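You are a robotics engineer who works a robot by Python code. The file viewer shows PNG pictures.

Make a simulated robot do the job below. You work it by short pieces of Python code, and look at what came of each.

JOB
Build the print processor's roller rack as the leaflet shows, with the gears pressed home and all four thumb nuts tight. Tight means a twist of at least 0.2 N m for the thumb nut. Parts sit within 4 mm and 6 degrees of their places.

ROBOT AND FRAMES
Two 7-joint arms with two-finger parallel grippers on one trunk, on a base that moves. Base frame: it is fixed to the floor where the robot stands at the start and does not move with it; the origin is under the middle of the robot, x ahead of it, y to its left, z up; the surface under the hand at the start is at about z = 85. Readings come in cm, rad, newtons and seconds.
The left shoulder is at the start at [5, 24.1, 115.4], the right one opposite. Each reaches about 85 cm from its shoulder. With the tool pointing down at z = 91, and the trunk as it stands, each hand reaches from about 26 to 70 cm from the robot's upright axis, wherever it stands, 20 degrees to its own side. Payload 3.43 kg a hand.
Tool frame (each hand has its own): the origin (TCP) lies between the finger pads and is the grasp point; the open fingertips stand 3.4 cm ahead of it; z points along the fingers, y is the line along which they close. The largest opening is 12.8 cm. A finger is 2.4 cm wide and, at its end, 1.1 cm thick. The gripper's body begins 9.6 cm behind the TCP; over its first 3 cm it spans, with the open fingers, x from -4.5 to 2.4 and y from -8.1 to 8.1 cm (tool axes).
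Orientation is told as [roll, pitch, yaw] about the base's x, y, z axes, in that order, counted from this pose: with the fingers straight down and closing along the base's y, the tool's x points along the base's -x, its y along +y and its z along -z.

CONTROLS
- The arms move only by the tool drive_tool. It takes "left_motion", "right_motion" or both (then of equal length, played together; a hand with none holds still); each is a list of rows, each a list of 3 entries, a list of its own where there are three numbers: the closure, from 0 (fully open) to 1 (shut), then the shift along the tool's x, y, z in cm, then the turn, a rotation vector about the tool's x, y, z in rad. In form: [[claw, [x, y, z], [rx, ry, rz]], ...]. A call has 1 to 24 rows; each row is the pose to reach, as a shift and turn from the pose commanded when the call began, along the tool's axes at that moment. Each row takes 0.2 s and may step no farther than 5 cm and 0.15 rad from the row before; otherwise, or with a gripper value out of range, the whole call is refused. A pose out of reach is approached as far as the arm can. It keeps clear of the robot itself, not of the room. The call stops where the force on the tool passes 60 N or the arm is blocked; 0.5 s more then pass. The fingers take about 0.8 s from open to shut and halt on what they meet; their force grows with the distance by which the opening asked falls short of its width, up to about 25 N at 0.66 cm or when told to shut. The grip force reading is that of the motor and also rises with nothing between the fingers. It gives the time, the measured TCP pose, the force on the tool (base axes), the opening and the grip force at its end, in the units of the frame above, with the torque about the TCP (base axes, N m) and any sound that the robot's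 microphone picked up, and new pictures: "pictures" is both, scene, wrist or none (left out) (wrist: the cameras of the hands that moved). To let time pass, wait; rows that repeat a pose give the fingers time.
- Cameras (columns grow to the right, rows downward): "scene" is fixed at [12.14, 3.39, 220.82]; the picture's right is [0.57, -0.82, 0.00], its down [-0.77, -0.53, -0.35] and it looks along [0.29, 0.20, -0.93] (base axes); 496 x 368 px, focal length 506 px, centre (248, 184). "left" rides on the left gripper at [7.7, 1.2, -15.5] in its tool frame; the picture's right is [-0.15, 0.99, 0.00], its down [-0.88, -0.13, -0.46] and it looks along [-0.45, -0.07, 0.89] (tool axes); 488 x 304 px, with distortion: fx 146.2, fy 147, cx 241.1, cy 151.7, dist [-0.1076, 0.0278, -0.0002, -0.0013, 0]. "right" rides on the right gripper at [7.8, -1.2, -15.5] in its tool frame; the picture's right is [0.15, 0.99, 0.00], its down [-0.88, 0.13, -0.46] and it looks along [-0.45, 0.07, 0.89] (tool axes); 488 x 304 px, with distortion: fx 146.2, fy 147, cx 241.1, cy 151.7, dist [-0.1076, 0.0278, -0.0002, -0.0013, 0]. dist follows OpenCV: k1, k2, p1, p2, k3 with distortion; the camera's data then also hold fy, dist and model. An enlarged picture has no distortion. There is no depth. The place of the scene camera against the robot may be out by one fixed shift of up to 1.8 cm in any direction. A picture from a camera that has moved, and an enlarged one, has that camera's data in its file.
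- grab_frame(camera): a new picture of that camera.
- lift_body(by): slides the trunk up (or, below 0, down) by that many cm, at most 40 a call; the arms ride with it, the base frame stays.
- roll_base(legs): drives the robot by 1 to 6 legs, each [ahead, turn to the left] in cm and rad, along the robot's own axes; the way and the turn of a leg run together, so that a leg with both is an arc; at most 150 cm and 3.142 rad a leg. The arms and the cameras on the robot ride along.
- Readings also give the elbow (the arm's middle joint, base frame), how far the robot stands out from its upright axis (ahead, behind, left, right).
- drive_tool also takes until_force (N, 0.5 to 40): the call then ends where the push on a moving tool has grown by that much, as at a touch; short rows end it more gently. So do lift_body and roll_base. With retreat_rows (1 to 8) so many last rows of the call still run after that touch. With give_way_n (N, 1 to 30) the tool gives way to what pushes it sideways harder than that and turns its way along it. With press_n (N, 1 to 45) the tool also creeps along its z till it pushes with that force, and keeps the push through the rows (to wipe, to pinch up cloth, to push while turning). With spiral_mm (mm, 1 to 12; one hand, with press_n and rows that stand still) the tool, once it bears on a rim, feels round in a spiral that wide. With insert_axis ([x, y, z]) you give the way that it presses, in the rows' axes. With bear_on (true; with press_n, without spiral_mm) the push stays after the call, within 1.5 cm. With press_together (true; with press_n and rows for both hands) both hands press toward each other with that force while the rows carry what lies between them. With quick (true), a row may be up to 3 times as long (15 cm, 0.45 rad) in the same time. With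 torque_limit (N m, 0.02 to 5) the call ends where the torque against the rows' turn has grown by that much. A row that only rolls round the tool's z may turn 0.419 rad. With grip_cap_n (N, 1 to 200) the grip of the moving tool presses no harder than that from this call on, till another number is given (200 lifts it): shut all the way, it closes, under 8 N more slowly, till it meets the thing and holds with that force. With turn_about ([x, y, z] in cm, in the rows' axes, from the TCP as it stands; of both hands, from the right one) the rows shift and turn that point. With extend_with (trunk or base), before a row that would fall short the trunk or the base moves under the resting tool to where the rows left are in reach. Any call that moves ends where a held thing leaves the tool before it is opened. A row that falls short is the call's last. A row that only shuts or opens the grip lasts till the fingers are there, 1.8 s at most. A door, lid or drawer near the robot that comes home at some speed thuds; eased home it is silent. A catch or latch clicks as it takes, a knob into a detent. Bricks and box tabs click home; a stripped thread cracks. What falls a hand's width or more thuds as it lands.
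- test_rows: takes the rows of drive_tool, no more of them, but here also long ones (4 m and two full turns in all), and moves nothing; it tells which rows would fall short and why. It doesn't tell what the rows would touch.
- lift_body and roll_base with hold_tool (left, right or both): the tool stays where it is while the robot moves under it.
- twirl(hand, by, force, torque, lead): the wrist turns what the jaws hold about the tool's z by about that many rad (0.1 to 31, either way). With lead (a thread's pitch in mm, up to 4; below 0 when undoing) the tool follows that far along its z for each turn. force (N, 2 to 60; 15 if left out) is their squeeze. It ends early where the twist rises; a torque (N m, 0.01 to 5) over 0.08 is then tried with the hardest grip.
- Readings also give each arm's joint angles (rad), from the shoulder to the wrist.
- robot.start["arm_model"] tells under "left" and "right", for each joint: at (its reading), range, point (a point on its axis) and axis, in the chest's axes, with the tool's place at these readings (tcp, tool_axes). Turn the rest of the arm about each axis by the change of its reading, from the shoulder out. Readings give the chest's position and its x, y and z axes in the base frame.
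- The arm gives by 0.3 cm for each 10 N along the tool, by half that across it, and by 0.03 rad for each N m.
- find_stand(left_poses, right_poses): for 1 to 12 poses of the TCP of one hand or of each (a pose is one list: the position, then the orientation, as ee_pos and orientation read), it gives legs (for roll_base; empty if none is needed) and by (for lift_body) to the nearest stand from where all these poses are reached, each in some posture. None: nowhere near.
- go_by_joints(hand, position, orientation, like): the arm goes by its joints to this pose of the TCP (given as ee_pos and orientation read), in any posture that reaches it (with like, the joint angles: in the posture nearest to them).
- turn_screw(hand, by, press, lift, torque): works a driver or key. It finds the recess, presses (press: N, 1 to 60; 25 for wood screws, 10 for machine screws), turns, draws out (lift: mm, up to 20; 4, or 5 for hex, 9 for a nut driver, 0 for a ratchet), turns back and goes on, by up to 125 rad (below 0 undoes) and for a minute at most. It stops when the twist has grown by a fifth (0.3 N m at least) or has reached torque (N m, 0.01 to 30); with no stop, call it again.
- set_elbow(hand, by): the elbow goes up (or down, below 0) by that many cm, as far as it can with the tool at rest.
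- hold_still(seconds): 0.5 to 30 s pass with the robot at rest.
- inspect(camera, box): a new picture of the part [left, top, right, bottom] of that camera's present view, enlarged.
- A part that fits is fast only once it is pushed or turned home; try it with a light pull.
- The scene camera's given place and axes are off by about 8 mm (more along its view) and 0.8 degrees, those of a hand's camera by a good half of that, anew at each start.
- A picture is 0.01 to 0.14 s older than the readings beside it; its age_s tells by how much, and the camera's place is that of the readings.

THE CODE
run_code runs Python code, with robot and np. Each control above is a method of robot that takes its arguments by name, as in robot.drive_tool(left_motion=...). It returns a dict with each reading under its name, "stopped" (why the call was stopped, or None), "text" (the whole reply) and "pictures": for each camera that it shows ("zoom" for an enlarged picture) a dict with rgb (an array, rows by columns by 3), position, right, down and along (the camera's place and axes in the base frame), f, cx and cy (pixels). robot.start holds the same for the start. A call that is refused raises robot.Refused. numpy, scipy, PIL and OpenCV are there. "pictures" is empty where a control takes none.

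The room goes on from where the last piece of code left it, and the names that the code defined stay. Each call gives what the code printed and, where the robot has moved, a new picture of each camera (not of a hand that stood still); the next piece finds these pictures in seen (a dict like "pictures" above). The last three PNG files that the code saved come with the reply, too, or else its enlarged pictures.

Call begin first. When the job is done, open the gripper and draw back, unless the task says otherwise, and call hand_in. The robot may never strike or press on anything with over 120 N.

Request:
begin()

```text
The code runs in /workdir/runs/start0.
time_s: 0.0
left_ee_pos: [28.45, 42.23, 109.14]
left_orientation: [0.003, -0.003, 0.0]
left_wrist_force: [0.8, -0.3, 0.4]
left_torque: [0.0, 0.0, 0.01]
left_gripper_width: 12.8
left_gripper_force: 0.0
left_joint angles: [0.501, 2.0, -0.133, 2.082, 2.1, -1.714, 0.414]
left_elbow: [0.66, 52.29, 127.38]
right_ee_pos: [44.1, 0.43, 112.58]
right_orientation: [0.0, -0.001, -0.002]
right_wrist_force: [0.6, -0.2, -1.0]
right_torque: [-0.03, 0.01, 0.0]
right_gripper_width: 12.8
right_gripper_force: 0.2
right_joint angles: [1.962, 0.134, -1.428, 1.323, -1.23, 1.843, -1.878]
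right_elbow: [33.14, -26.35, 127.69]
trunk travel left (down, up): [-32.5, 7.6]
robot x, y, heading: [0.22, -0.36, 0.003]
stands out: [48.5, 28.0, 59.5, 32.6]
chest position: [0.08, -0.05, 115.38]
chest axes: [[1.0, 0.0, 0.0], [0.0, 1.0, 0.0], [0.0, 0.0, 1.0]]
at 0 s; pictures: scene, right, left
```

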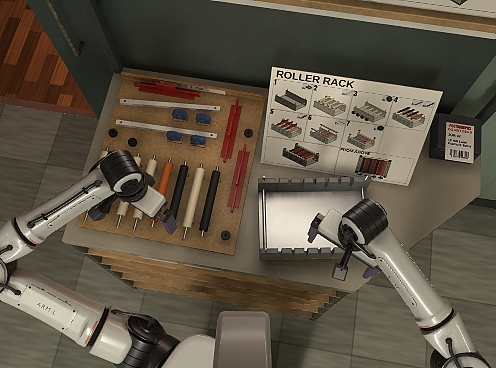

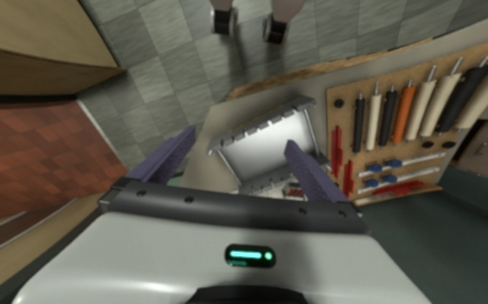

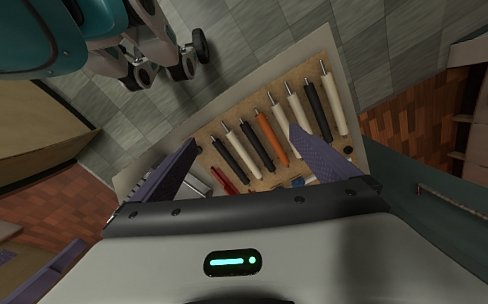

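```python
r=robot.inspect(camera="scene", box=[255,60,445,195])
print(r['text'])
print(robot.start.keys())
print(robot.start['arm_model'])
```

```text
2.61 times; it has an f, cx and cy of its own
dict_keys(['stopped', 'text', 'time_s', 'left_ee_pos', 'left_orientation', 'left_wrist_force', 'left_torque', 'left_gripper_width', 'left_gripper_force', 'left_joint angles', 'left_elbow', 'right_ee_pos', 'right_orientation', 'right_wrist_force', 'right_torque', 'right_gripper_width', 'right_gripper_force', 'right_joint angles', 'right_elbow', 'trunk travel left (down, up)', 'robot x, y, heading', 'stands out', 'chest position', 'chest axes', 'pictures', 'arm_model'])
{'left': {'at': [0.50178, 2.00085, -0.13352, 2.08288, 2.09911, -1.71461, 0.41294], 'range': [[-1.15192, 2.96706], [-0.40143, 2.56563], [-2.56563, 2.56563], [0.03491, 2.51327], [-2.86234, 2.86234], [-2.00713, 2.00713], [-3.00197, 3.00197]], 'point': [[5.0, 17.67, 0.0], [5.0, 24.11, 0.0], [3.14, 32.57, 3.4], [0.64, 52.4, 12.07], [9.9, 50.23, 14.46], [28.39, 42.13, 17.39], [28.4, 42.14, 11.89]], 'axis': [[0.0, -1.0, 0.0], [0.8767, 0.0, 0.481], [0.2005, -0.909, -0.3655], [0.3166, 0.4132, -0.8538], [-0.9065, 0.397, -0.144], [-0.4009, -0.9161, -0.0016], [-0.0013, -0.0012, 1.0]], 'slides': [False, False, False, False, False, False, False], 'tcp': [28.42, 42.16, -6.21], 'tool_axes': [[-1.0, -0.0004, -0.0013], [-0.0004, 1.0, 0.0012], [0.0013, 0.0012, -1.0]]}, 'right': {'at': [1.9614, 0.13509, -1.42785, 1.32279, -1.23098, 1.84359, -1.87867], 'range': [[-1.15192, 2.96706], [-0.40143, 2.56563], [-2.56563, 2.56563], [0.03491, 2.51327], [-2.86234, 2.86234], [-2.00713, 2.00713], [-3.00197, 3.00197]], 'point': [[5.0, -17.68, 0.0], [5.0, -24.12, 0.0], [13.52, -25.37, 3.51], [33.54, -26.33, 12.06], [38.09, -18.26, 15.29], [44.04,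 0.46, 20.79], [44.04, 0.46, 15.29]], 'axis': [[0.0, -1.0, 0.0], [0.3807, 0.0, -0.9247], [0.9163, -0.1347, 0.3773], [-0.3946, -0.1412, 0.9079], [0.2918, 0.9177, 0.2695], [-0.953, 0.303, 0.0001], [0.0, 0.0001, -1.0]], 'slides': [False, False, False, False, False, False, False], 'tcp': [44.04, 0.46, -2.81], 'tool_axes': [[-1.0, 0.0001, 0.0], [0.0001, 1.0, 0.0001], [0.0, 0.0001, -1.0]]}}
at 0 s; pictures: 002_zoom.png
```

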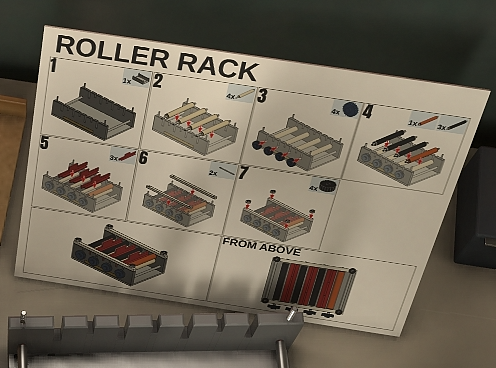

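```python
from PIL import Image
import cv2
def zoom(cam,box,name=None):
    r=robot.inspect(camera=cam, box=box)
    p=r['pictures']['zoom']
    return p
def save(rgb,name,s=1):
    im=Image.fromarray(np.asarray(rgb).astype(np.uint8))
    if s!=1: im=im.resize((int(im.width*s),int(im.height*s)),Image.LANCZOS)
    im.save(name)
a=zoom('scene',[270,78,352,139]); save(a['rgb'],'a.png',2)
b=zoom('scene',[348,85,430,146]); save(b['rgb'],'b.png',2)
c=zoom('scene',[265,110,347,171]); save(c['rgb'],'c.png',2)
print({k:v for k,v in a.items() if k!='rgb'})
```

```text
{'position': array([ 12.14,   3.39, 220.82]), 'right': array([ 0.5694, -0.8221,  0.    ]), 'down': array([-0.7686, -0.5323, -0.355 ]), 'along': array([ 0.2918,  0.2021, -0.9349]), 'f': 3049.8, 'cx': -132.1, 'cy': 639.5, 'age_s': 0.048}
at 0 s; pictures: a.png, b.png, c.png
```

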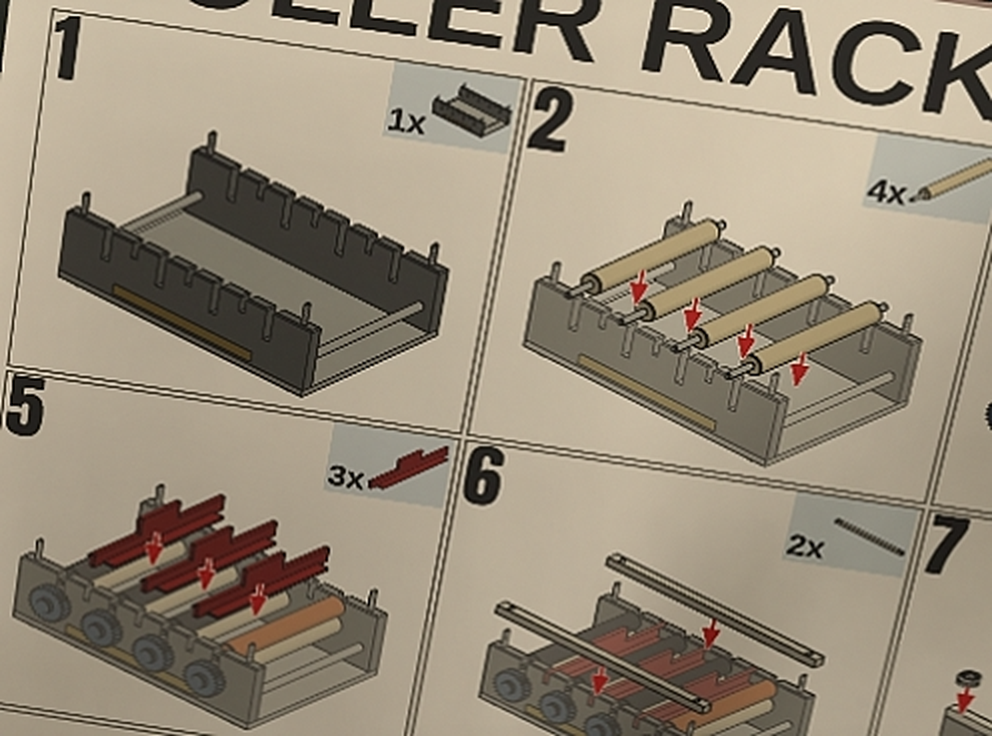

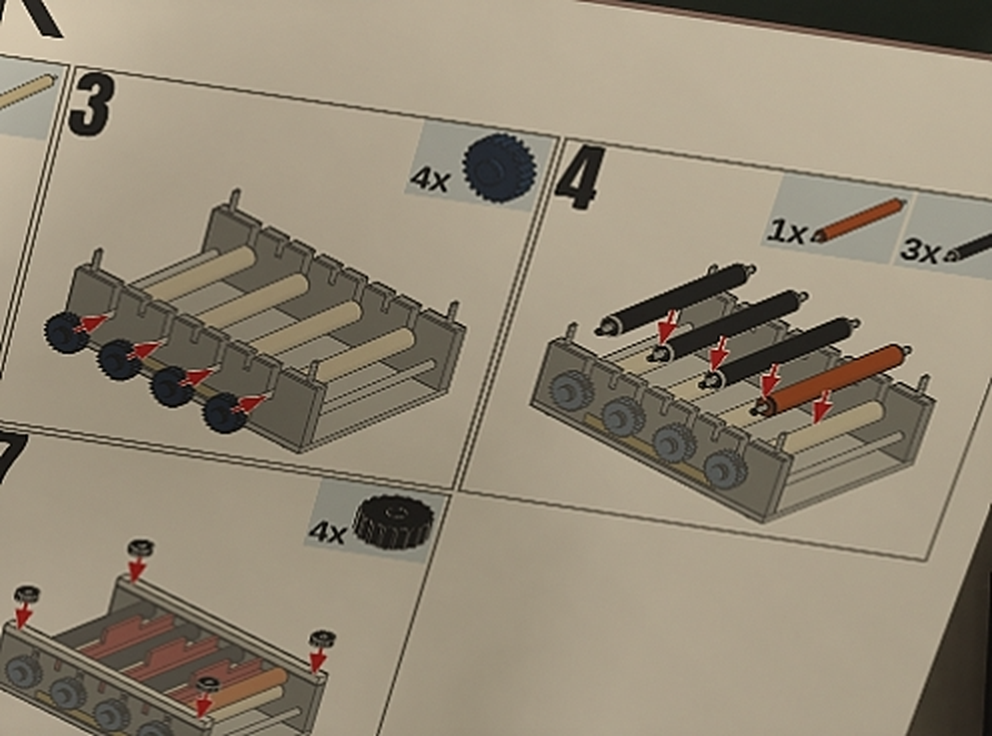

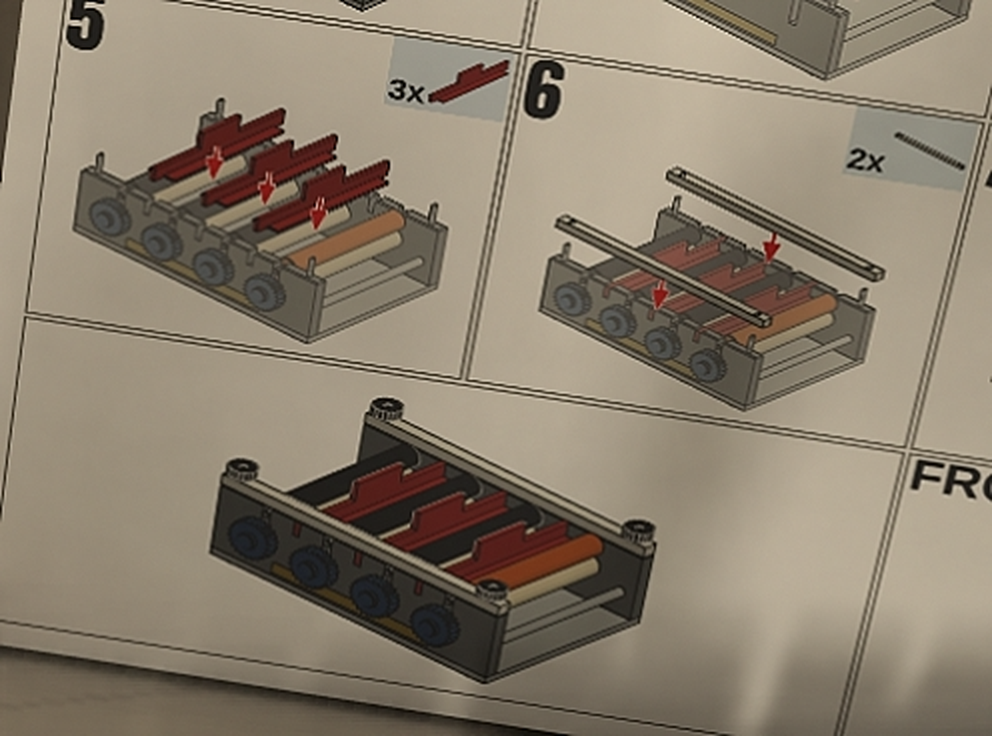

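```python
a=zoom('scene',[335,125,417,186]); save(a['rgb'],'a.png',2)
b=zoom('scene',[245,165,385,269]); save(b['rgb'],'b.png',2)
c=zoom('scene',[90,65,270,260]); save(c['rgb'],'c.png',2.5)
```

```text
at 0 s; pictures: a.png, b.png, c.png
```

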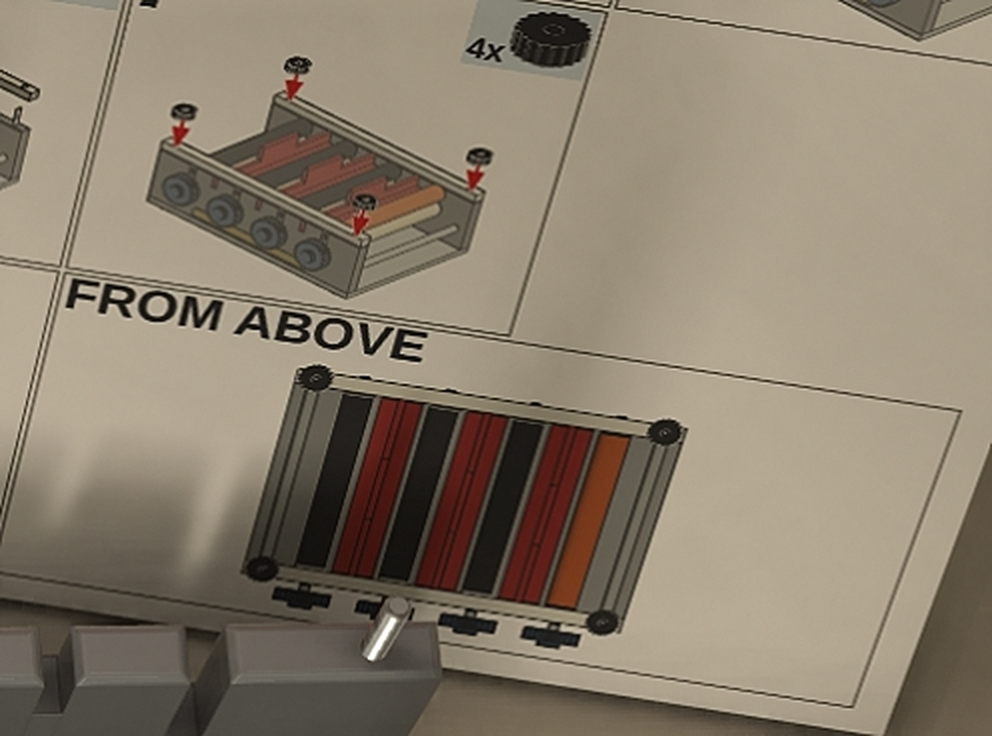

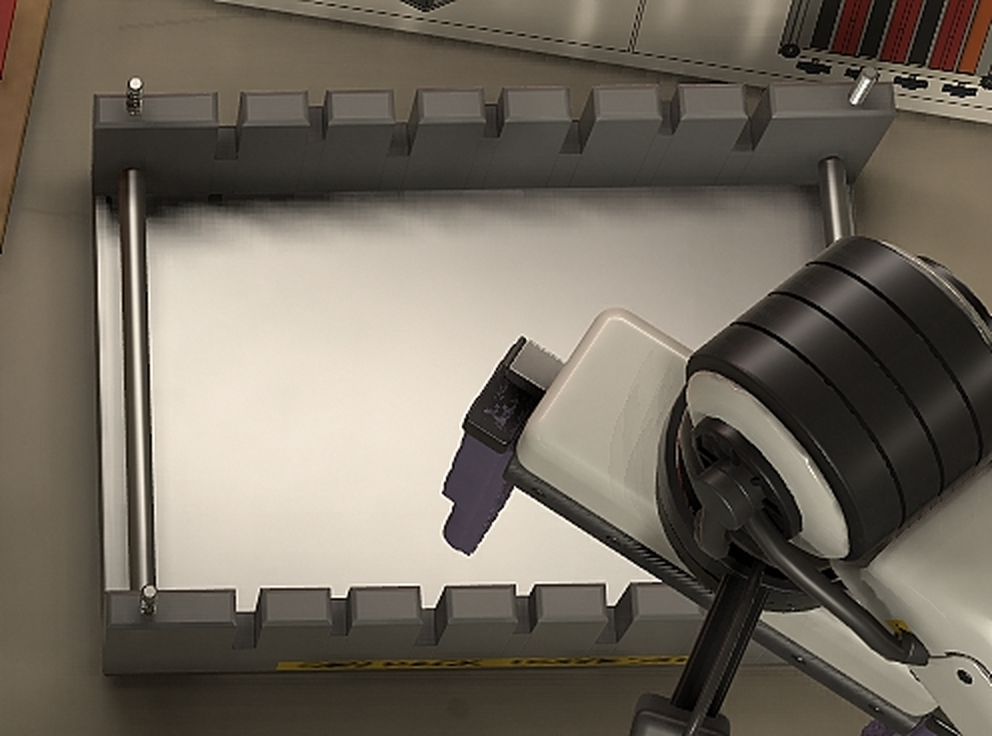

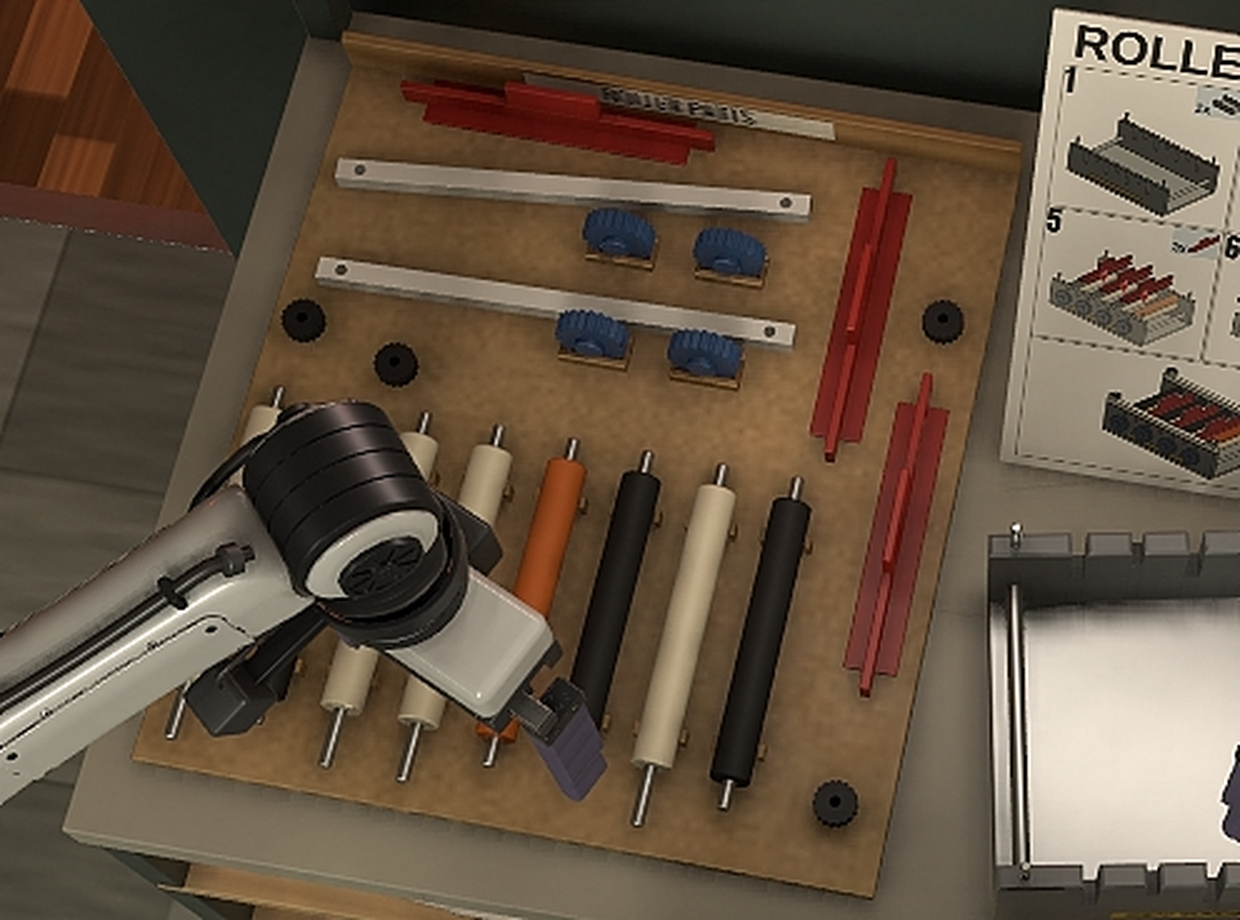

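```python
from scipy.spatial.transform import Rotation as Rot
import json, time
np.set_printoptions(precision=3,suppress=True,linewidth=150)
R0=np.diag([-1.,1,-1])
def ori2R(o): return Rot.from_euler('xyz',o).as_matrix()@R0
def R2ori(R): return Rot.from_matrix(R@R0).as_euler('xyz')
def ray(p,u,v):
    if 'dist' in p and p['dist'] is not None:
        K=np.array([[p['f'],0,p['cx']],[0,p.get('fy',p['f']),p['cy']],[0,0,1]])
        x,y=cv2.undistortPointsIter(np.array([[[u,v]]],float),K,np.array(p['dist'],float),None,None,(3,100,1e-9))[0,0]
    else:
        x=(u-p['cx'])/p['f']; y=(v-p['cy'])/p['f']
    d=np.array(p['along'])+x*np.array(p['right'])+y*np.array(p['down'])
    return np.array(p['position'],float),d/np.linalg.norm(d)
def onz(p,u,v,z):
    o,d=ray(p,u,v); return o+d*(z-o[2])/d[2]
def proj(p,X):
    X=np.asarray(X,float)-np.array(p['position'])
    z=X@np.array(p['along']); x=X@np.array(p['right'])/z; y=X@np.array(p['down'])/z
    if 'dist' in p and p['dist'] is not None:
        k1,k2,p1,p2,k3=p['dist']; r2=x*x+y*y; s=1+k1*r2+k2*r2*r2+k3*r2**3
        x,y=x*s+2*p1*x*y+p2*(r2+2*x*x), y*s+p1*(r2+2*y*y)+2*p2*x*y
        return np.stack([p['cx']+p['f']*x,p['cy']+p.get('fy',p['f'])*y],-1)
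    return np.stack([p['cx']+p['f']*x,p['cy']+p['f']*y],-1)
sc=robot.start['pictures']['scene']
print({k:v for k,v in robot.start['pictures']['left'].items() if k!='rgb'})
for n,(u,v,z) in dict(tabNL=(63,241,85),tabFL=(121,70,85),tabR=(480,190,85),tabN=(355,291,85),boardNL=(77,226,86),boardNR=(233,255,86),boardFR=(264,95,86),rackNL=(259.5,260,85),rackFL=(258,192,85),rackFR=(365,191,85)).items():
    print(n,onz(sc,u,v,z))
for n,(u,v) in dict(FL=(135,108),FR=(855,102),NL=(148,610)).items():
    print(n,onz(b,u/2,v/2,92))
for n,(u,v) in dict(r8=(762,640),r7=(685,625),r1=(230,570),g1=(620,235),g3=(592,335),nut=(835,803),nut2=(303,320),guide=(555,100)).items():
    print(n,onz(c,u/2.5,v/2.5,87.5))
```

```text
{'position': array([ 20.8 ,  43.22, 124.66]), 'right': array([0.145, 0.989, 0.   ]), 'down': array([ 0.88 , -0.129,  0.458]), 'along': array([ 0.453, -0.066, -0.889]), 'f': 146.2, 'cx': 241.1, 'cy': 151.7, 'fy': 147.0, 'dist': array([-0.108,  0.028, -0.   , -0.001,  0.   ]), 'model': 'radial', 'age_s': 0.038}
tabNL [11.687 65.098 85.   ]
tabFL [63.313 87.389 85.   ]
tabR [ 90.817 -22.863  85.   ]
tabN [45.708 -7.985 85.   ]
boardNL [17.078 64.338 86.   ]
boardNR [34.997 24.163 86.   ]
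boardFR [80.933 45.084 86.   ]
rackNL [38.142 17.596 85.   ]
rackFL [54.149 29.01  85.   ]
rackFR [71.818  4.033 85.   ]
FL [55.733 28.264 92.   ]
FR [71.784  5.527 92.   ]
NL [39.647 16.813 92.   ]
r8 [43.665 38.065 87.5  ]
r7 [41.826 42.366 87.5  ]
r1 [29.14  66.791 87.5  ]
g1 [60.342 61.383 87.5  ]
g3 [53.789 58.551 87.5  ]
nut [38.057 28.747 87.5  ]
nut2 [44.377 73.958 87.5  ]
guide [65.768 70.814 87.5  ]
at 0 s; pictures: none, as the robot has not moved
```

```python
S={'last':robot.start}
GR={'left':0.0,'right':0.0}
def upd(r):
    if 'left_ee_pos' in r or 'right_ee_pos' in r:
        d=dict(S['last']); d.update(r); S['last']=d
    return r
def pose(h):
    r=S['last']; return np.array(r[h+'_ee_pos'],float), ori2R(r[h+'_orientation'])
def brief(r,hs=('left','right')):
    out=[]
    for h in hs:
        if h+'_ee_pos' in r:
            out.append(f"{h}: p={np.array(r[h+'_ee_pos'])} o={np.array(r[h+'_orientation'])} F={r[h+'_wrist_force']} T={r[h+'_torque']} w={r[h+'_gripper_width']} gf={r[h+'_gripper_force']}")
    print(f"t={r.get('time_s')} stopped={r['stopped']} | "+' | '.join(out))
    for l in r['text'].split('\n'):
        k=l.split(':')[0]
        if k not in r and not l.startswith('at '): print('   >>',l)
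    for k in r:
        if 'sound' in k or 'heard' in k: print('   >>',k,r[k])
def mkrows(h,wps,g=None,step=3.0,rstep=0.12,minrows=1,start=None):
    p0,Rc=pose(h) if start is None else start
    if g is None: g=GR[h]
    rows=[]; pp,Rp=p0,Rc
    for (p,R) in wps:
        p=pp if p is None else np.array(p,float); R=Rp if R is None else R
        rv=Rot.from_matrix(Rp.T@R).as_rotvec()
        n=int(max(minrows,np.ceil(np.linalg.norm(p-pp)/step),np.ceil(np.linalg.norm(rv)/rstep)))
        for i in range(1,n+1):
            pi=pp+(p-pp)*i/n; Ri=Rp@Rot.from_rotvec(rv*i/n).as_matrix()
            rows.append((pi,Ri))
        pp,Rp=p,R
    return rows
def torows(rows,p0,Rc,g):
    return [[float(g),(Rc.T@(p-p0)).tolist(),Rot.from_matrix(Rc.T@R).as_rotvec().tolist()] for p,R in rows]
def move(h,p=None,R=None,g=None,step=3.0,rstep=0.12,minrows=1,wps=None,quiet=False,**kw):
    if g is not None: GR[h]=g
    if wps is None: wps=[(p,R)]
    rows=mkrows(h,wps,step=step,rstep=rstep,minrows=minrows)
    while rows:
        ch,rows=rows[:24],rows[24:]
        p0,Rc=pose(h)
        r=upd(robot.drive_tool(**{h+'_motion':torows(ch,p0,Rc,GR[h])},**kw))
        if r['stopped']: break
    if not quiet or r['stopped']: brief(r,(h,))
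    return r
def test(h,wps):
    p0,Rc=pose(h)
    rows=[]
    pp,Rp=p0,Rc
    for p,R in wps:
        p=pp if p is None else np.array(p,float); R=Rp if R is None else R
        rows.append((p,R)); pp,Rp=p,R
    r=robot.test_rows(**{h+'_motion':torows(rows,p0,Rc,GR[h])})
    print(r['text']); return r
def Ry(yaw,pitch=0,roll=0): return ori2R([roll,pitch,yaw])
d2r=np.pi/180
test('left',[([35,45,115],Ry(25*d2r))])
print(robot.find_stand(left_poses=[[65.8,70.8,88,0,0,25*d2r+np.pi/2]])['text'])
print(robot.find_stand(left_poses=[[65.8,70.8,88,0,0,25*d2r-np.pi/2]])['text'])
r=robot.grab_frame(camera='left'); save(r['pictures']['left']['rgb'],'a.png',2)
p=zoom('left',[0,0,244,152]); save(p['rgb'],'b.png',2)
```

```text
every row is in reach
legs: [[0.0, 1.494], [97.79, 0.0], [0.0, -2.541]]
by: 0.0
legs: [[0.0, 1.494], [97.79, 0.0], [0.0, -2.541]]
by: 0.0
at 0 s; pictures: scene, a.png, b.png
```

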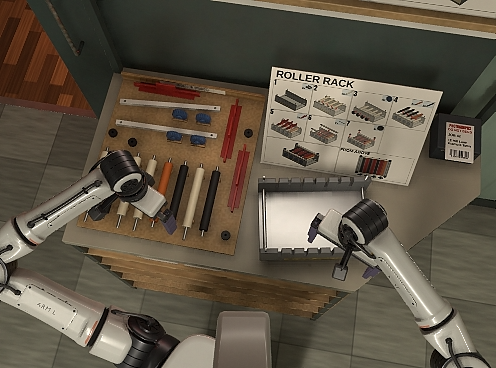

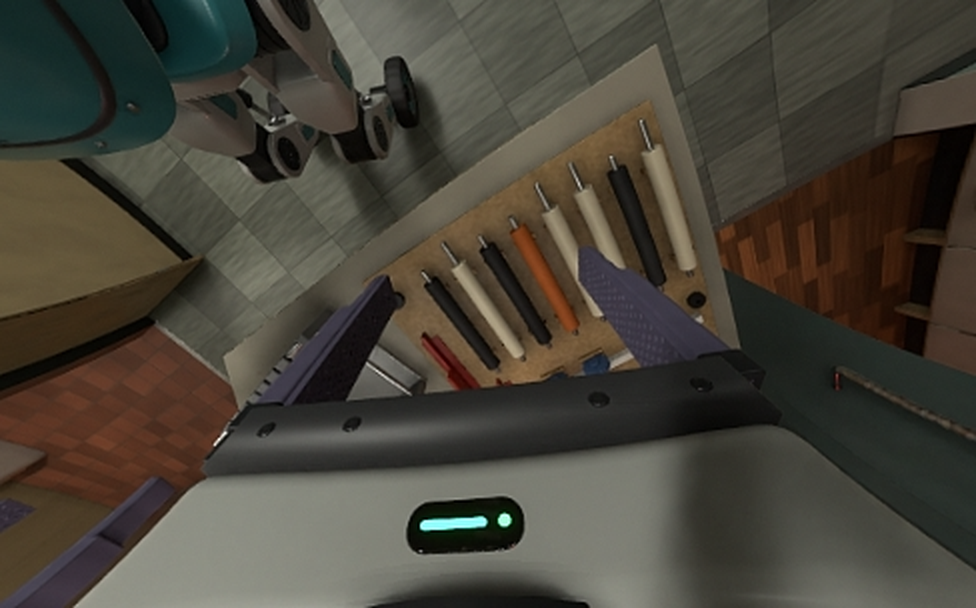

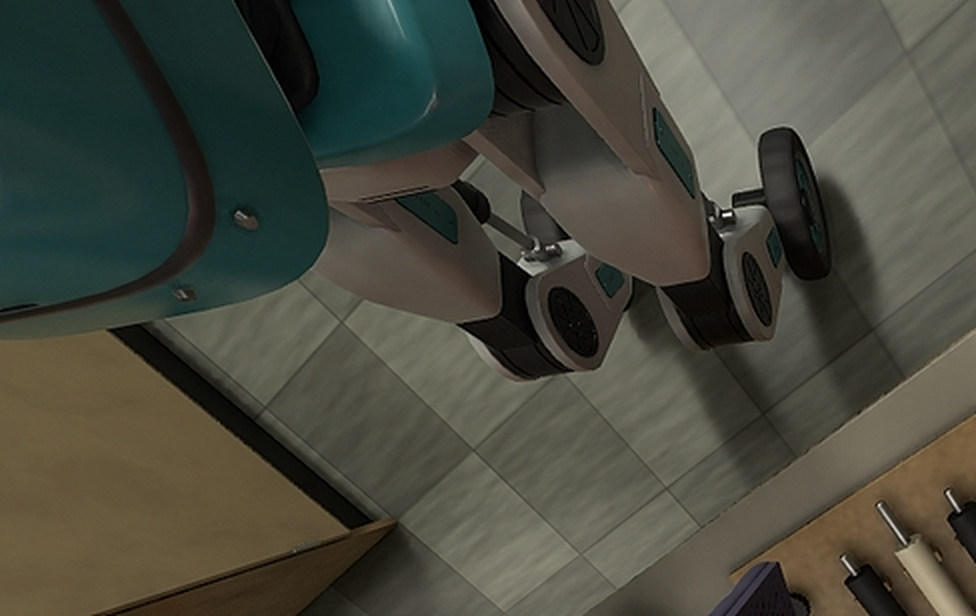

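```python
def fs(L=None,Rr=None):
    kw={}
    if L: kw['left_poses']=L
    if Rr: kw['right_poses']=Rr
    r=robot.find_stand(**kw)
    x,y,h=S['last']['robot x, y, heading']
    legs=r.get('legs')
    if legs is None: print('none',r['text']); return r
    for a,t in legs:
        if abs(t)<1e-6: x+=a*np.cos(h); y+=a*np.sin(h)
        else:
            x+=a/t*(np.sin(h+t)-np.sin(h)); y+=-a/t*(np.cos(h+t)-np.cos(h)); h+=t
    print('legs',legs,'by',r.get('by'),'-> x,y,h',round(x,1),round(y,1),round(h/d2r,1),' u,v',round(x*.906+y*.423,1),round(-x*.423+y*.906,1))
    return r
def uv(u,v,z): return [u*.906-v*.423,u*.423+v*.906,z]
for u in (60,70,75,80,85,90):
    print(u); fs([uv(u,25,89)+[0,0,25*d2r]])
for u in (60,70,75,80,85,90):
    print(u); fs([uv(u,25,89)+[0,-0.5,25*d2r]])
```

```text
60
legs [] by 0.0 -> x,y,h 0.2 -0.4 0.2  u,v 0.0 -0.4
70
legs [[7.5, 0.0]] by 0.0 -> x,y,h 7.7 -0.3 0.2  u,v 6.9 -3.6
75
legs [[0.0, -1.571], [-15.0, 0.0], [0.0, 1.309]] by 0.0 -> x,y,h 0.2 14.6 -14.8  u,v 6.4 13.2
80
legs [[0.0, -1.571], [-15.0, 0.0], [0.0, 1.047]] by 0.0 -> x,y,h 0.2 14.6 -29.9  u,v 6.4 13.2
85
legs [[0.0, -1.571], [-15.0, 0.0], [0.0, 1.047]] by 0.0 -> x,y,h 0.2 14.6 -29.9  u,v 6.4 13.2
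90
legs [[0.0, 1.36], [107.38, 0.0], [0.0, -2.93]] by 0.0 -> x,y,h 22.4 104.7 -89.8  u,v 64.6 85.4
60
legs [] by 0.0 -> x,y,h 0.2 -0.4 0.2  u,v 0.0 -0.4
70
legs [] by 0.0 -> x,y,h 0.2 -0.4 0.2  u,v 0.0 -0.4
75
legs [] by 0.0 -> x,y,h 0.2 -0.4 0.2  u,v 0.0 -0.4
80
legs [[7.5, 0.0]] by 0.0 -> x,y,h 7.7 -0.3 0.2  u,v 6.9 -3.6
85
legs [[7.5, 0.0], [0.0, -0.262]] by 0.0 -> x,y,h 7.7 -0.3 -14.8  u,v 6.9 -3.6
90
legs [[0.0, -1.571], [-15.0, 0.0], [0.0, 1.047]] by 0.0 -> x,y,h 0.2 14.6 -29.9  u,v 6.4 13.2
at 0 s; pictures: scene
```

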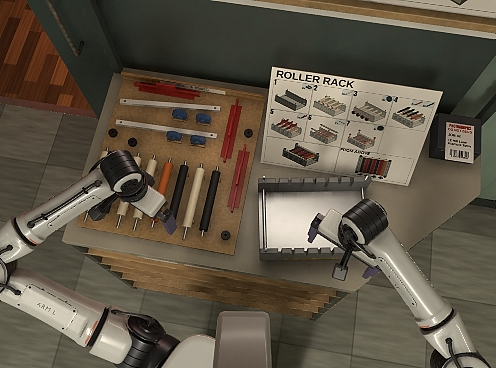

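```python
test('left',[([15,50,112],Ry(25*d2r)),([2,55,112],Ry(45*d2r))])
test('right',[([36,-25,113],Ry(0))])
r=move('left',wps=[([15,50,112],Ry(25*d2r)),([2,55,112],Ry(45*d2r))])
r=move('right',[36,-25,113],Ry(0))
print(r['text'])
t=time.time();b=zoom('scene',[245,165,385,269]); print(time.time()-t); save(b['rgb'],'b.png',2)
c=zoom('scene',[70,65,270,260]); save(c['rgb'],'c.png',2.5)
```

```text
left hand would fall short: row 2 (row 2: joint 2, 6 at its end (1 is at the shoulder); short by 3.2 cm and 0.087 rad; another posture of the arm reaches the last pose; with extend_with the robot looks for a place from which the rows are in reach)
every row is in reach
t=2.5 stopped=None | left: p=[  5.05  53.95 111.99] o=[-0.003  0.003  0.705] F=[0.1, 0.4, -0.9] T=[0.01, 0.02, -0.03] w=12.8 gf=0.0
t=4.8 stopped=None | right: p=[ 35.94 -25.   113.03] o=[ 0.001 -0.003 -0.002] F=[-0.1, -0.7, 0.0] T=[-0.03, 0.0, -0.01] w=12.8 gf=0.1
time_s: 4.8
left_ee_pos: [5.07, 53.99, 112.01]
left_orientation: [-0.001, 0.005, 0.705]
left_wrist_force: [0.5, -0.7, -0.4]
left_torque: [-0.01, 0.02, -0.01]
left_gripper_width: 12.8
left_gripper_force: 0.1
left_joint angles: [1.349, 2.56, -0.853, 2.014, 2.032, -2.007, 0.33]
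left_elbow: [-19.03, 42.47, 122.08]
right_ee_pos: [35.94, -25.0, 113.03]
right_orientation: [0.001, -0.003, -0.002]
right_wrist_force: [-0.1, -0.7, 0.0]
right_torque: [-0.03, 0.0, -0.01]
right_gripper_width: 12.8
right_gripper_force: 0.1
right_joint angles: [2.162, 0.981, -1.56, 1.953, -1.058, 1.895, -2.082]
right_elbow: [20.78, -48.74, 126.01]
right joints allow a turn about the tool's z of: [5.411, -0.873]
trunk travel left (down, up): [-32.5, 7.6]
robot x, y, heading: [0.22, -0.36, 0.003]
stands out: [40.6, 28.0, 60.9, 54.9]
chest position: [-0.08, 0.02, 115.42]
chest axes: [[1.0, 0.0, -0.0001], [0.0, 1.0, -0.0002], [0.0001, 0.0002, 1.0]]
0.4983968734741211
at 5 s; pictures: scene, right, left, b.png, c.png
```

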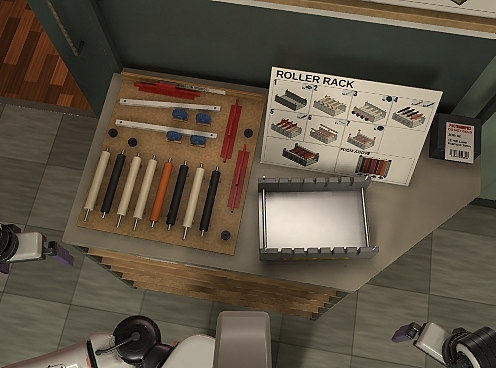

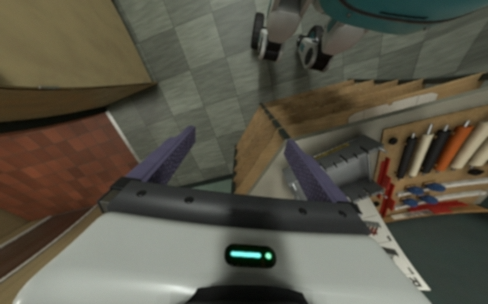

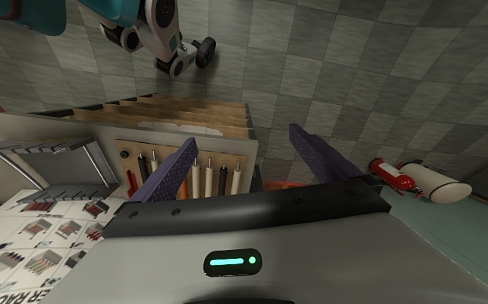

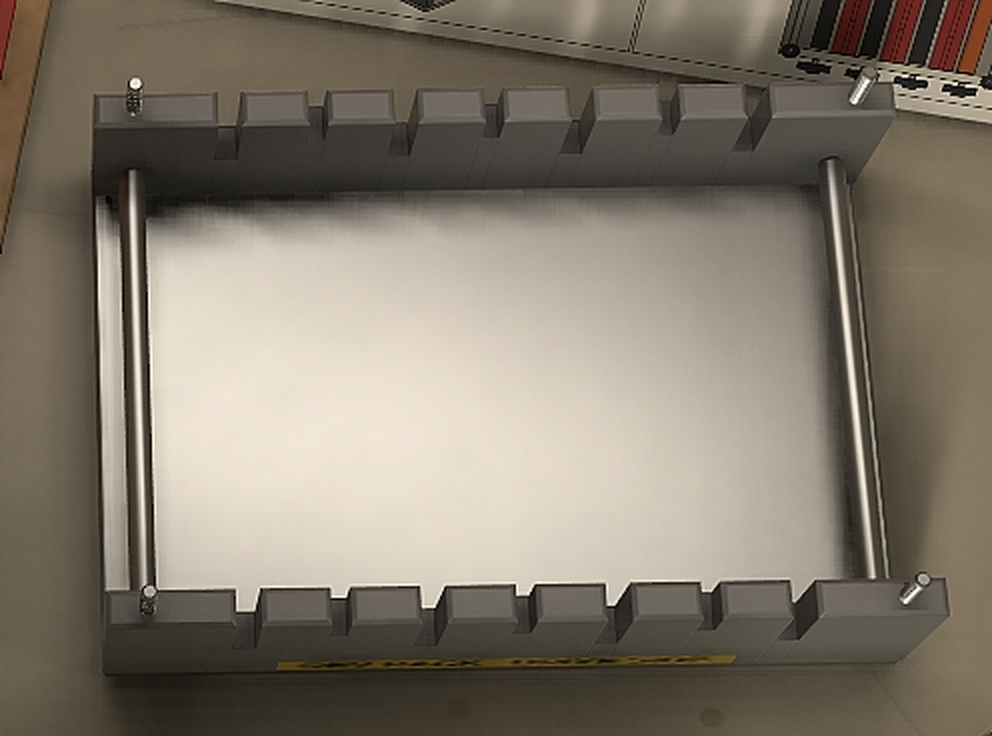

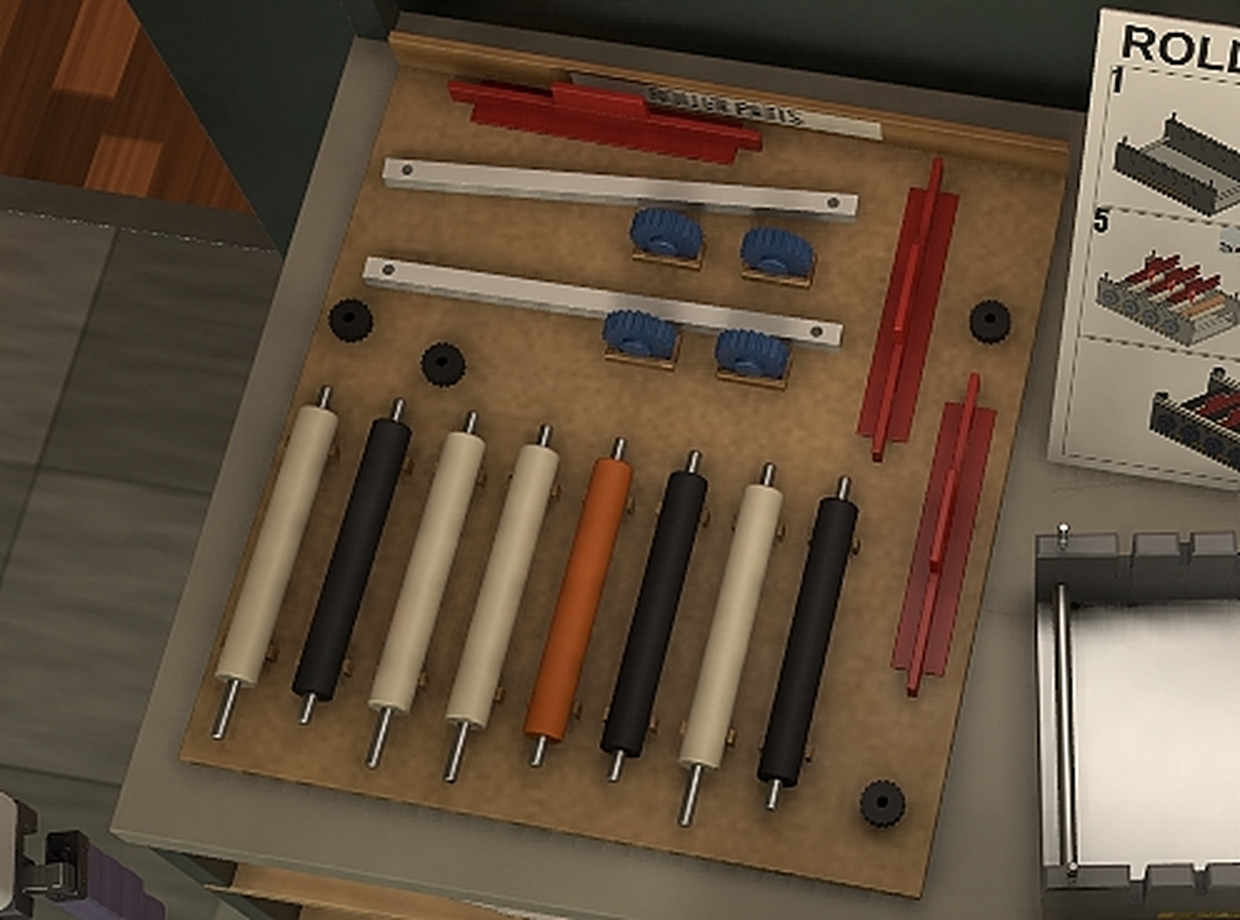

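```python
def Kmat(p): return np.array([[p['f'],0,p['cx']],[0,p.get('fy',p['f']),p['cy']],[0,0,1.]])
def Rcam(p):
    M=np.array([p['right'],p['down'],p['along']],float); U,_,Vt=np.linalg.svd(M); return U@Vt
SIZE={'scene':(496,368),'left':(488,304),'right':(488,304)}
def tiles(cam,box,mag=6):
    W,H=SIZE[cam]; tw,th=W/mag,H/mag
    l,t,r,b=box; l=max(l,0);t=max(t,0);r=min(r,W);b=min(b,H)
    nx=max(1,int(np.ceil((r-l-tw)/(tw*0.88)))+1); ny=max(1,int(np.ceil((b-t-th)/(th*0.88)))+1)
    xs=np.linspace(l,r-tw,nx) if nx>1 else [np.clip((l+r-tw)/2,0,W-tw)]
    ys=np.linspace(t,b-th,ny) if ny>1 else [np.clip((t+b-th)/2,0,H-th)]
    return [zoom(cam,[float(x),float(y),float(x+tw),float(y+th)]) for y in ys for x in xs]
def warp(tl,virt,size):
    W,H=size; acc=np.zeros((H,W,3),np.float32); ws=np.zeros((H,W),np.float32)
    for p in tl:
        Hm=Kmat(virt)@Rcam(virt)@Rcam(p).T@np.linalg.inv(Kmat(p))
        im=np.asarray(p['rgb']).astype(np.float32); h,w=im.shape[:2]
        wt=np.minimum.outer(np.minimum(np.arange(h),np.arange(h)[::-1]),np.minimum(np.arange(w),np.arange(w)[::-1])).astype(np.float32)
        a=cv2.warpPerspective(im,Hm,(W,H),flags=cv2.INTER_CUBIC,borderMode=cv2.BORDER_REPLICATE); k=cv2.warpPerspective(wt,Hm,(W,H))
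        acc+=a*k[...,None]; ws+=k
    out=dict(virt); out['rgb']=np.clip(acc/np.maximum(ws,1e-6)[...,None],0,255).astype(np.uint8); return out
t=time.time()
T0=tiles('scene',[60,55,485,300]); print(len(T0),time.time()-t)
virt={k:sc[k] for k in ('position','right','down','along')}; virt.update(f=sc['f']*6,cx=(248-60)*6,cy=(184-55)*6)
M0=warp(T0,virt,(425*6,245*6)); save(M0['rgb'],'M0.png',0.6)
print({k:v for k,v in sc.items() if k!='rgb'})
print({k:v for k,v in seen['left'].items() if k!='rgb'})
p=zoom('left',[20,140,101,191]); print({k:v for k,v in p.items() if k!='rgb'},p['rgb'].shape); save(p['rgb'],'a.png',2)
p=zoom('right',[380,120,461,171]); print({k:v for k,v in p.items() if k!='rgb'}); save(p['rgb'],'b.png',2)
```

```text
30 10.33091139793396
{'position': array([ 12.14,   3.39, 220.82]), 'right': array([ 0.569, -0.822,  0.   ]), 'down': array([-0.769, -0.532, -0.355]), 'along': array([ 0.292,  0.202, -0.935]), 'f': 505.5, 'cx': 248.0, 'cy': 184.0, 'age_s': 0.048}
{'position': array([ -1.45,  49.68, 127.53]), 'right': array([-0.529,  0.849, -0.001]), 'down': array([0.758, 0.473, 0.45 ]), 'along': array([ 0.382,  0.237, -0.893]), 'f': 146.2, 'cx': 241.1, 'cy': 151.7, 'fy': 147.0, 'dist': array([-0.108,  0.028, -0.   , -0.001,  0.   ]), 'model': 'radial', 'age_s': 0.043}
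{'position': array([ -1.45,  49.68, 127.53]), 'right': array([-0.529,  0.849, -0.001]), 'down': array([0.758, 0.473, 0.45 ]), 'along': array([ 0.382,  0.237, -0.893]), 'f': 798.2, 'cx': 1316.4, 'cy': 70.4, 'age_s': 0.043} (308, 488, 3)
{'position': array([ 28.2 , -26.11, 128.51]), 'right': array([-0.146,  0.989,  0.001]), 'down': array([0.88 , 0.13 , 0.457]), 'along': array([ 0.452,  0.068, -0.89 ]), 'f': 793.1, 'cx': -826.4, 'cy': 191.0, 'age_s': 0.016}
at 5 s; pictures: M0.png, a.png, b.png
```

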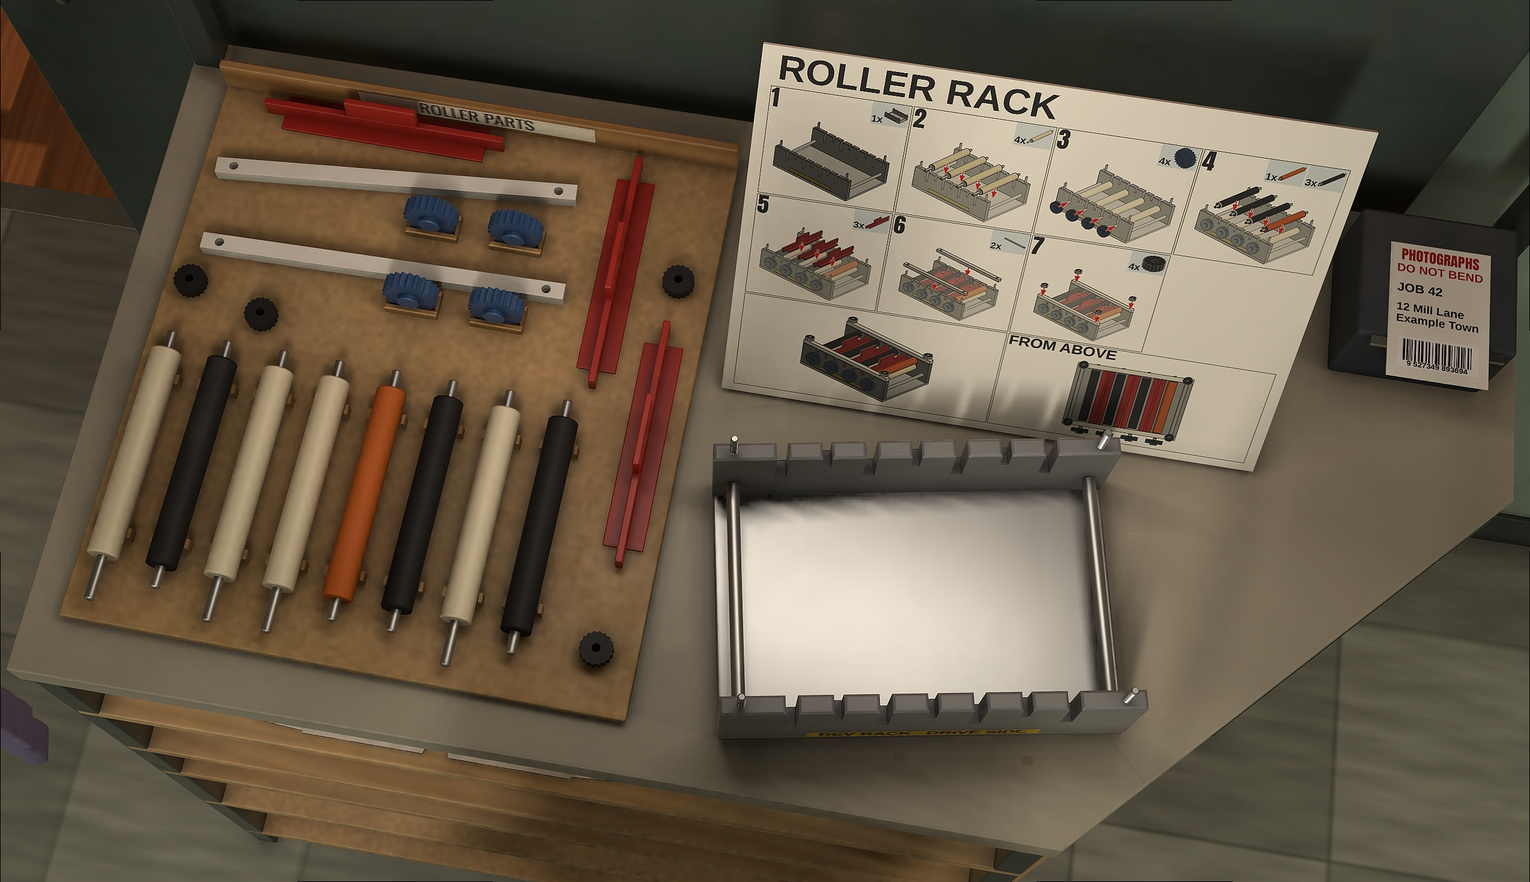

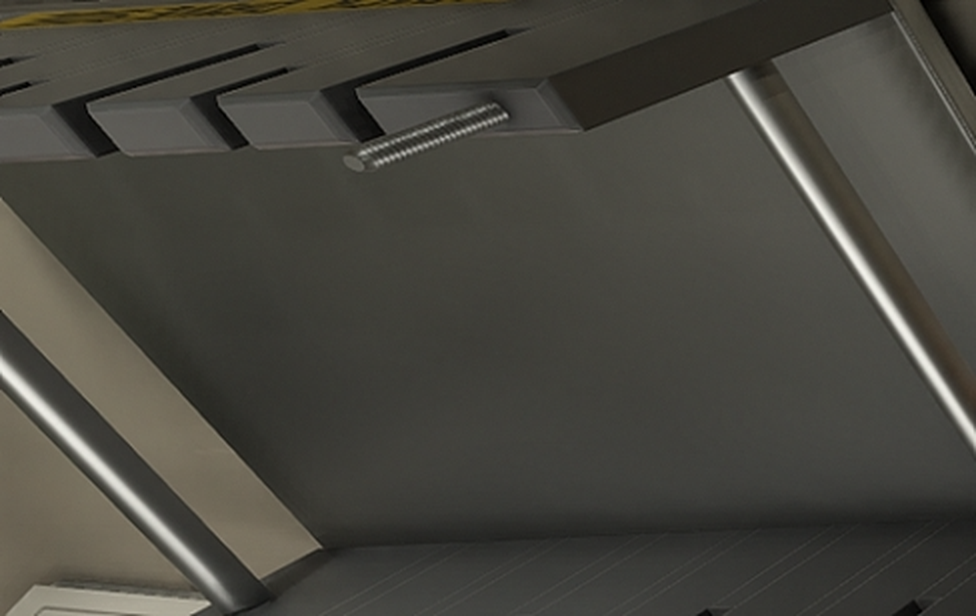

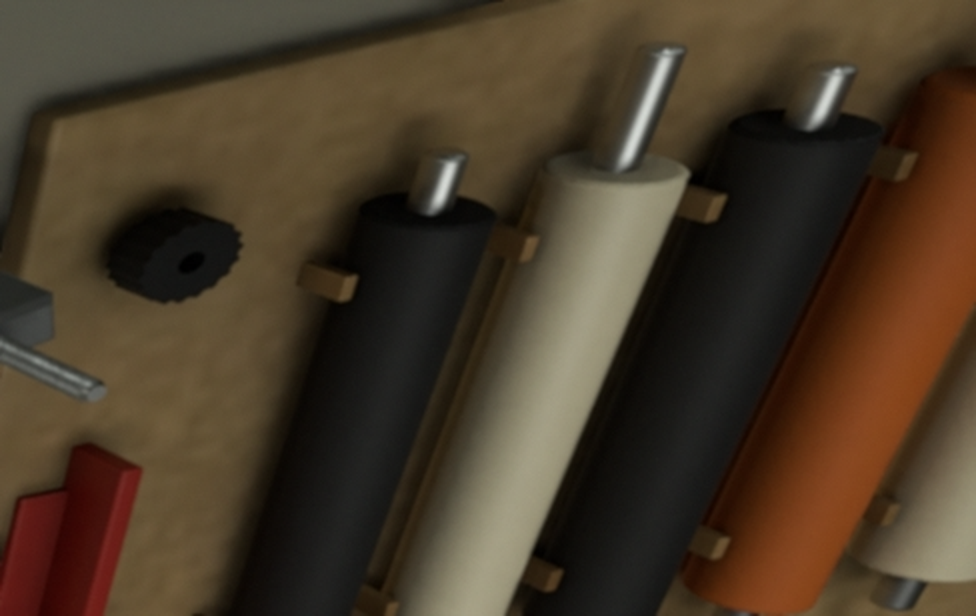

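```python
def cam_in_tool(p,h,r):
    P,R=np.array(r[h+'_ee_pos']),ori2R(r[h+'_orientation'])
    return R.T@(np.array(p['position'])-P), (Rcam(p)@R)
np.set_printoptions(precision=4)
for h in ('left','right'):
    for p,r in ((robot.start['pictures'][h],robot.start),(seen[h],S['last'])):
        a,b=cam_in_tool(p,h,r); print(h,a,b.ravel())
V=[]
def capture(h,mag=3,box=(0,0,488,215)):
    tl=tiles(h,box,mag)
    r=S['last']
    v=dict(h=h,P=np.array(r[h+'_ee_pos']),o=np.array(r[h+'_orientation']),q=np.array(r[h+'_joint angles']),tl=tl,base=list(r['robot x, y, heading']))
    V.append(v); return v
def overview(v,name,f=330,size=(1400,760)):
    p=v['tl'][0]; virt={k:p[k] for k in ('position','right','down','along')}; virt.update(f=f,cx=size[0]/2,cy=size[1]*0.72)
    o=warp(v['tl'],virt,size); save(o['rgb'],name); return o
W1=[([22,48,110],Ry(25*d2r)),([40,48,104],Ry(25*d2r,-0.35))]
test('left',W1)
r=move('left',wps=W1)
v=capture('left'); overview(v,'a.png')
print(cam_in_tool(v['tl'][0],'left',S['last']))
```

```text
left [  7.6034   1.0366 -15.5398] [-0.1455  0.9894  0.0033 -0.8811 -0.128  -0.4553 -0.4501 -0.0691  0.8903]
left [  7.8362   0.9272 -15.4819] [-0.1468  0.9892 -0.001  -0.8812 -0.1313 -0.4541 -0.4493 -0.0658  0.891 ]
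right [  7.8124  -1.0457 -15.5078] [ 0.1498  0.9887  0.0002 -0.8804  0.1334 -0.4551 -0.45    0.068   0.8904]
right [  7.6913  -1.11   -15.5043] [ 0.1484  0.9889 -0.0002 -0.8811  0.1321 -0.4541 -0.4491  0.0675  0.8909]
every row is in reach
t=8.1 stopped=None | left: p=[ 39.97  48.06 104.02] o=[ 0.001 -0.351  0.44 ] F=[1.0, 0.7, 0.0] T=[0.02, -0.03, -0.03] w=12.8 gf=0.2
(array([  8.0207,   1.0795, -15.5978]), array([[-0.1464,  0.9892, -0.0007],
       [-0.8808, -0.1307, -0.4551],
       [-0.4503, -0.066 ,  0.8904]]))
at 8 s; pictures: scene, left, a.png
```

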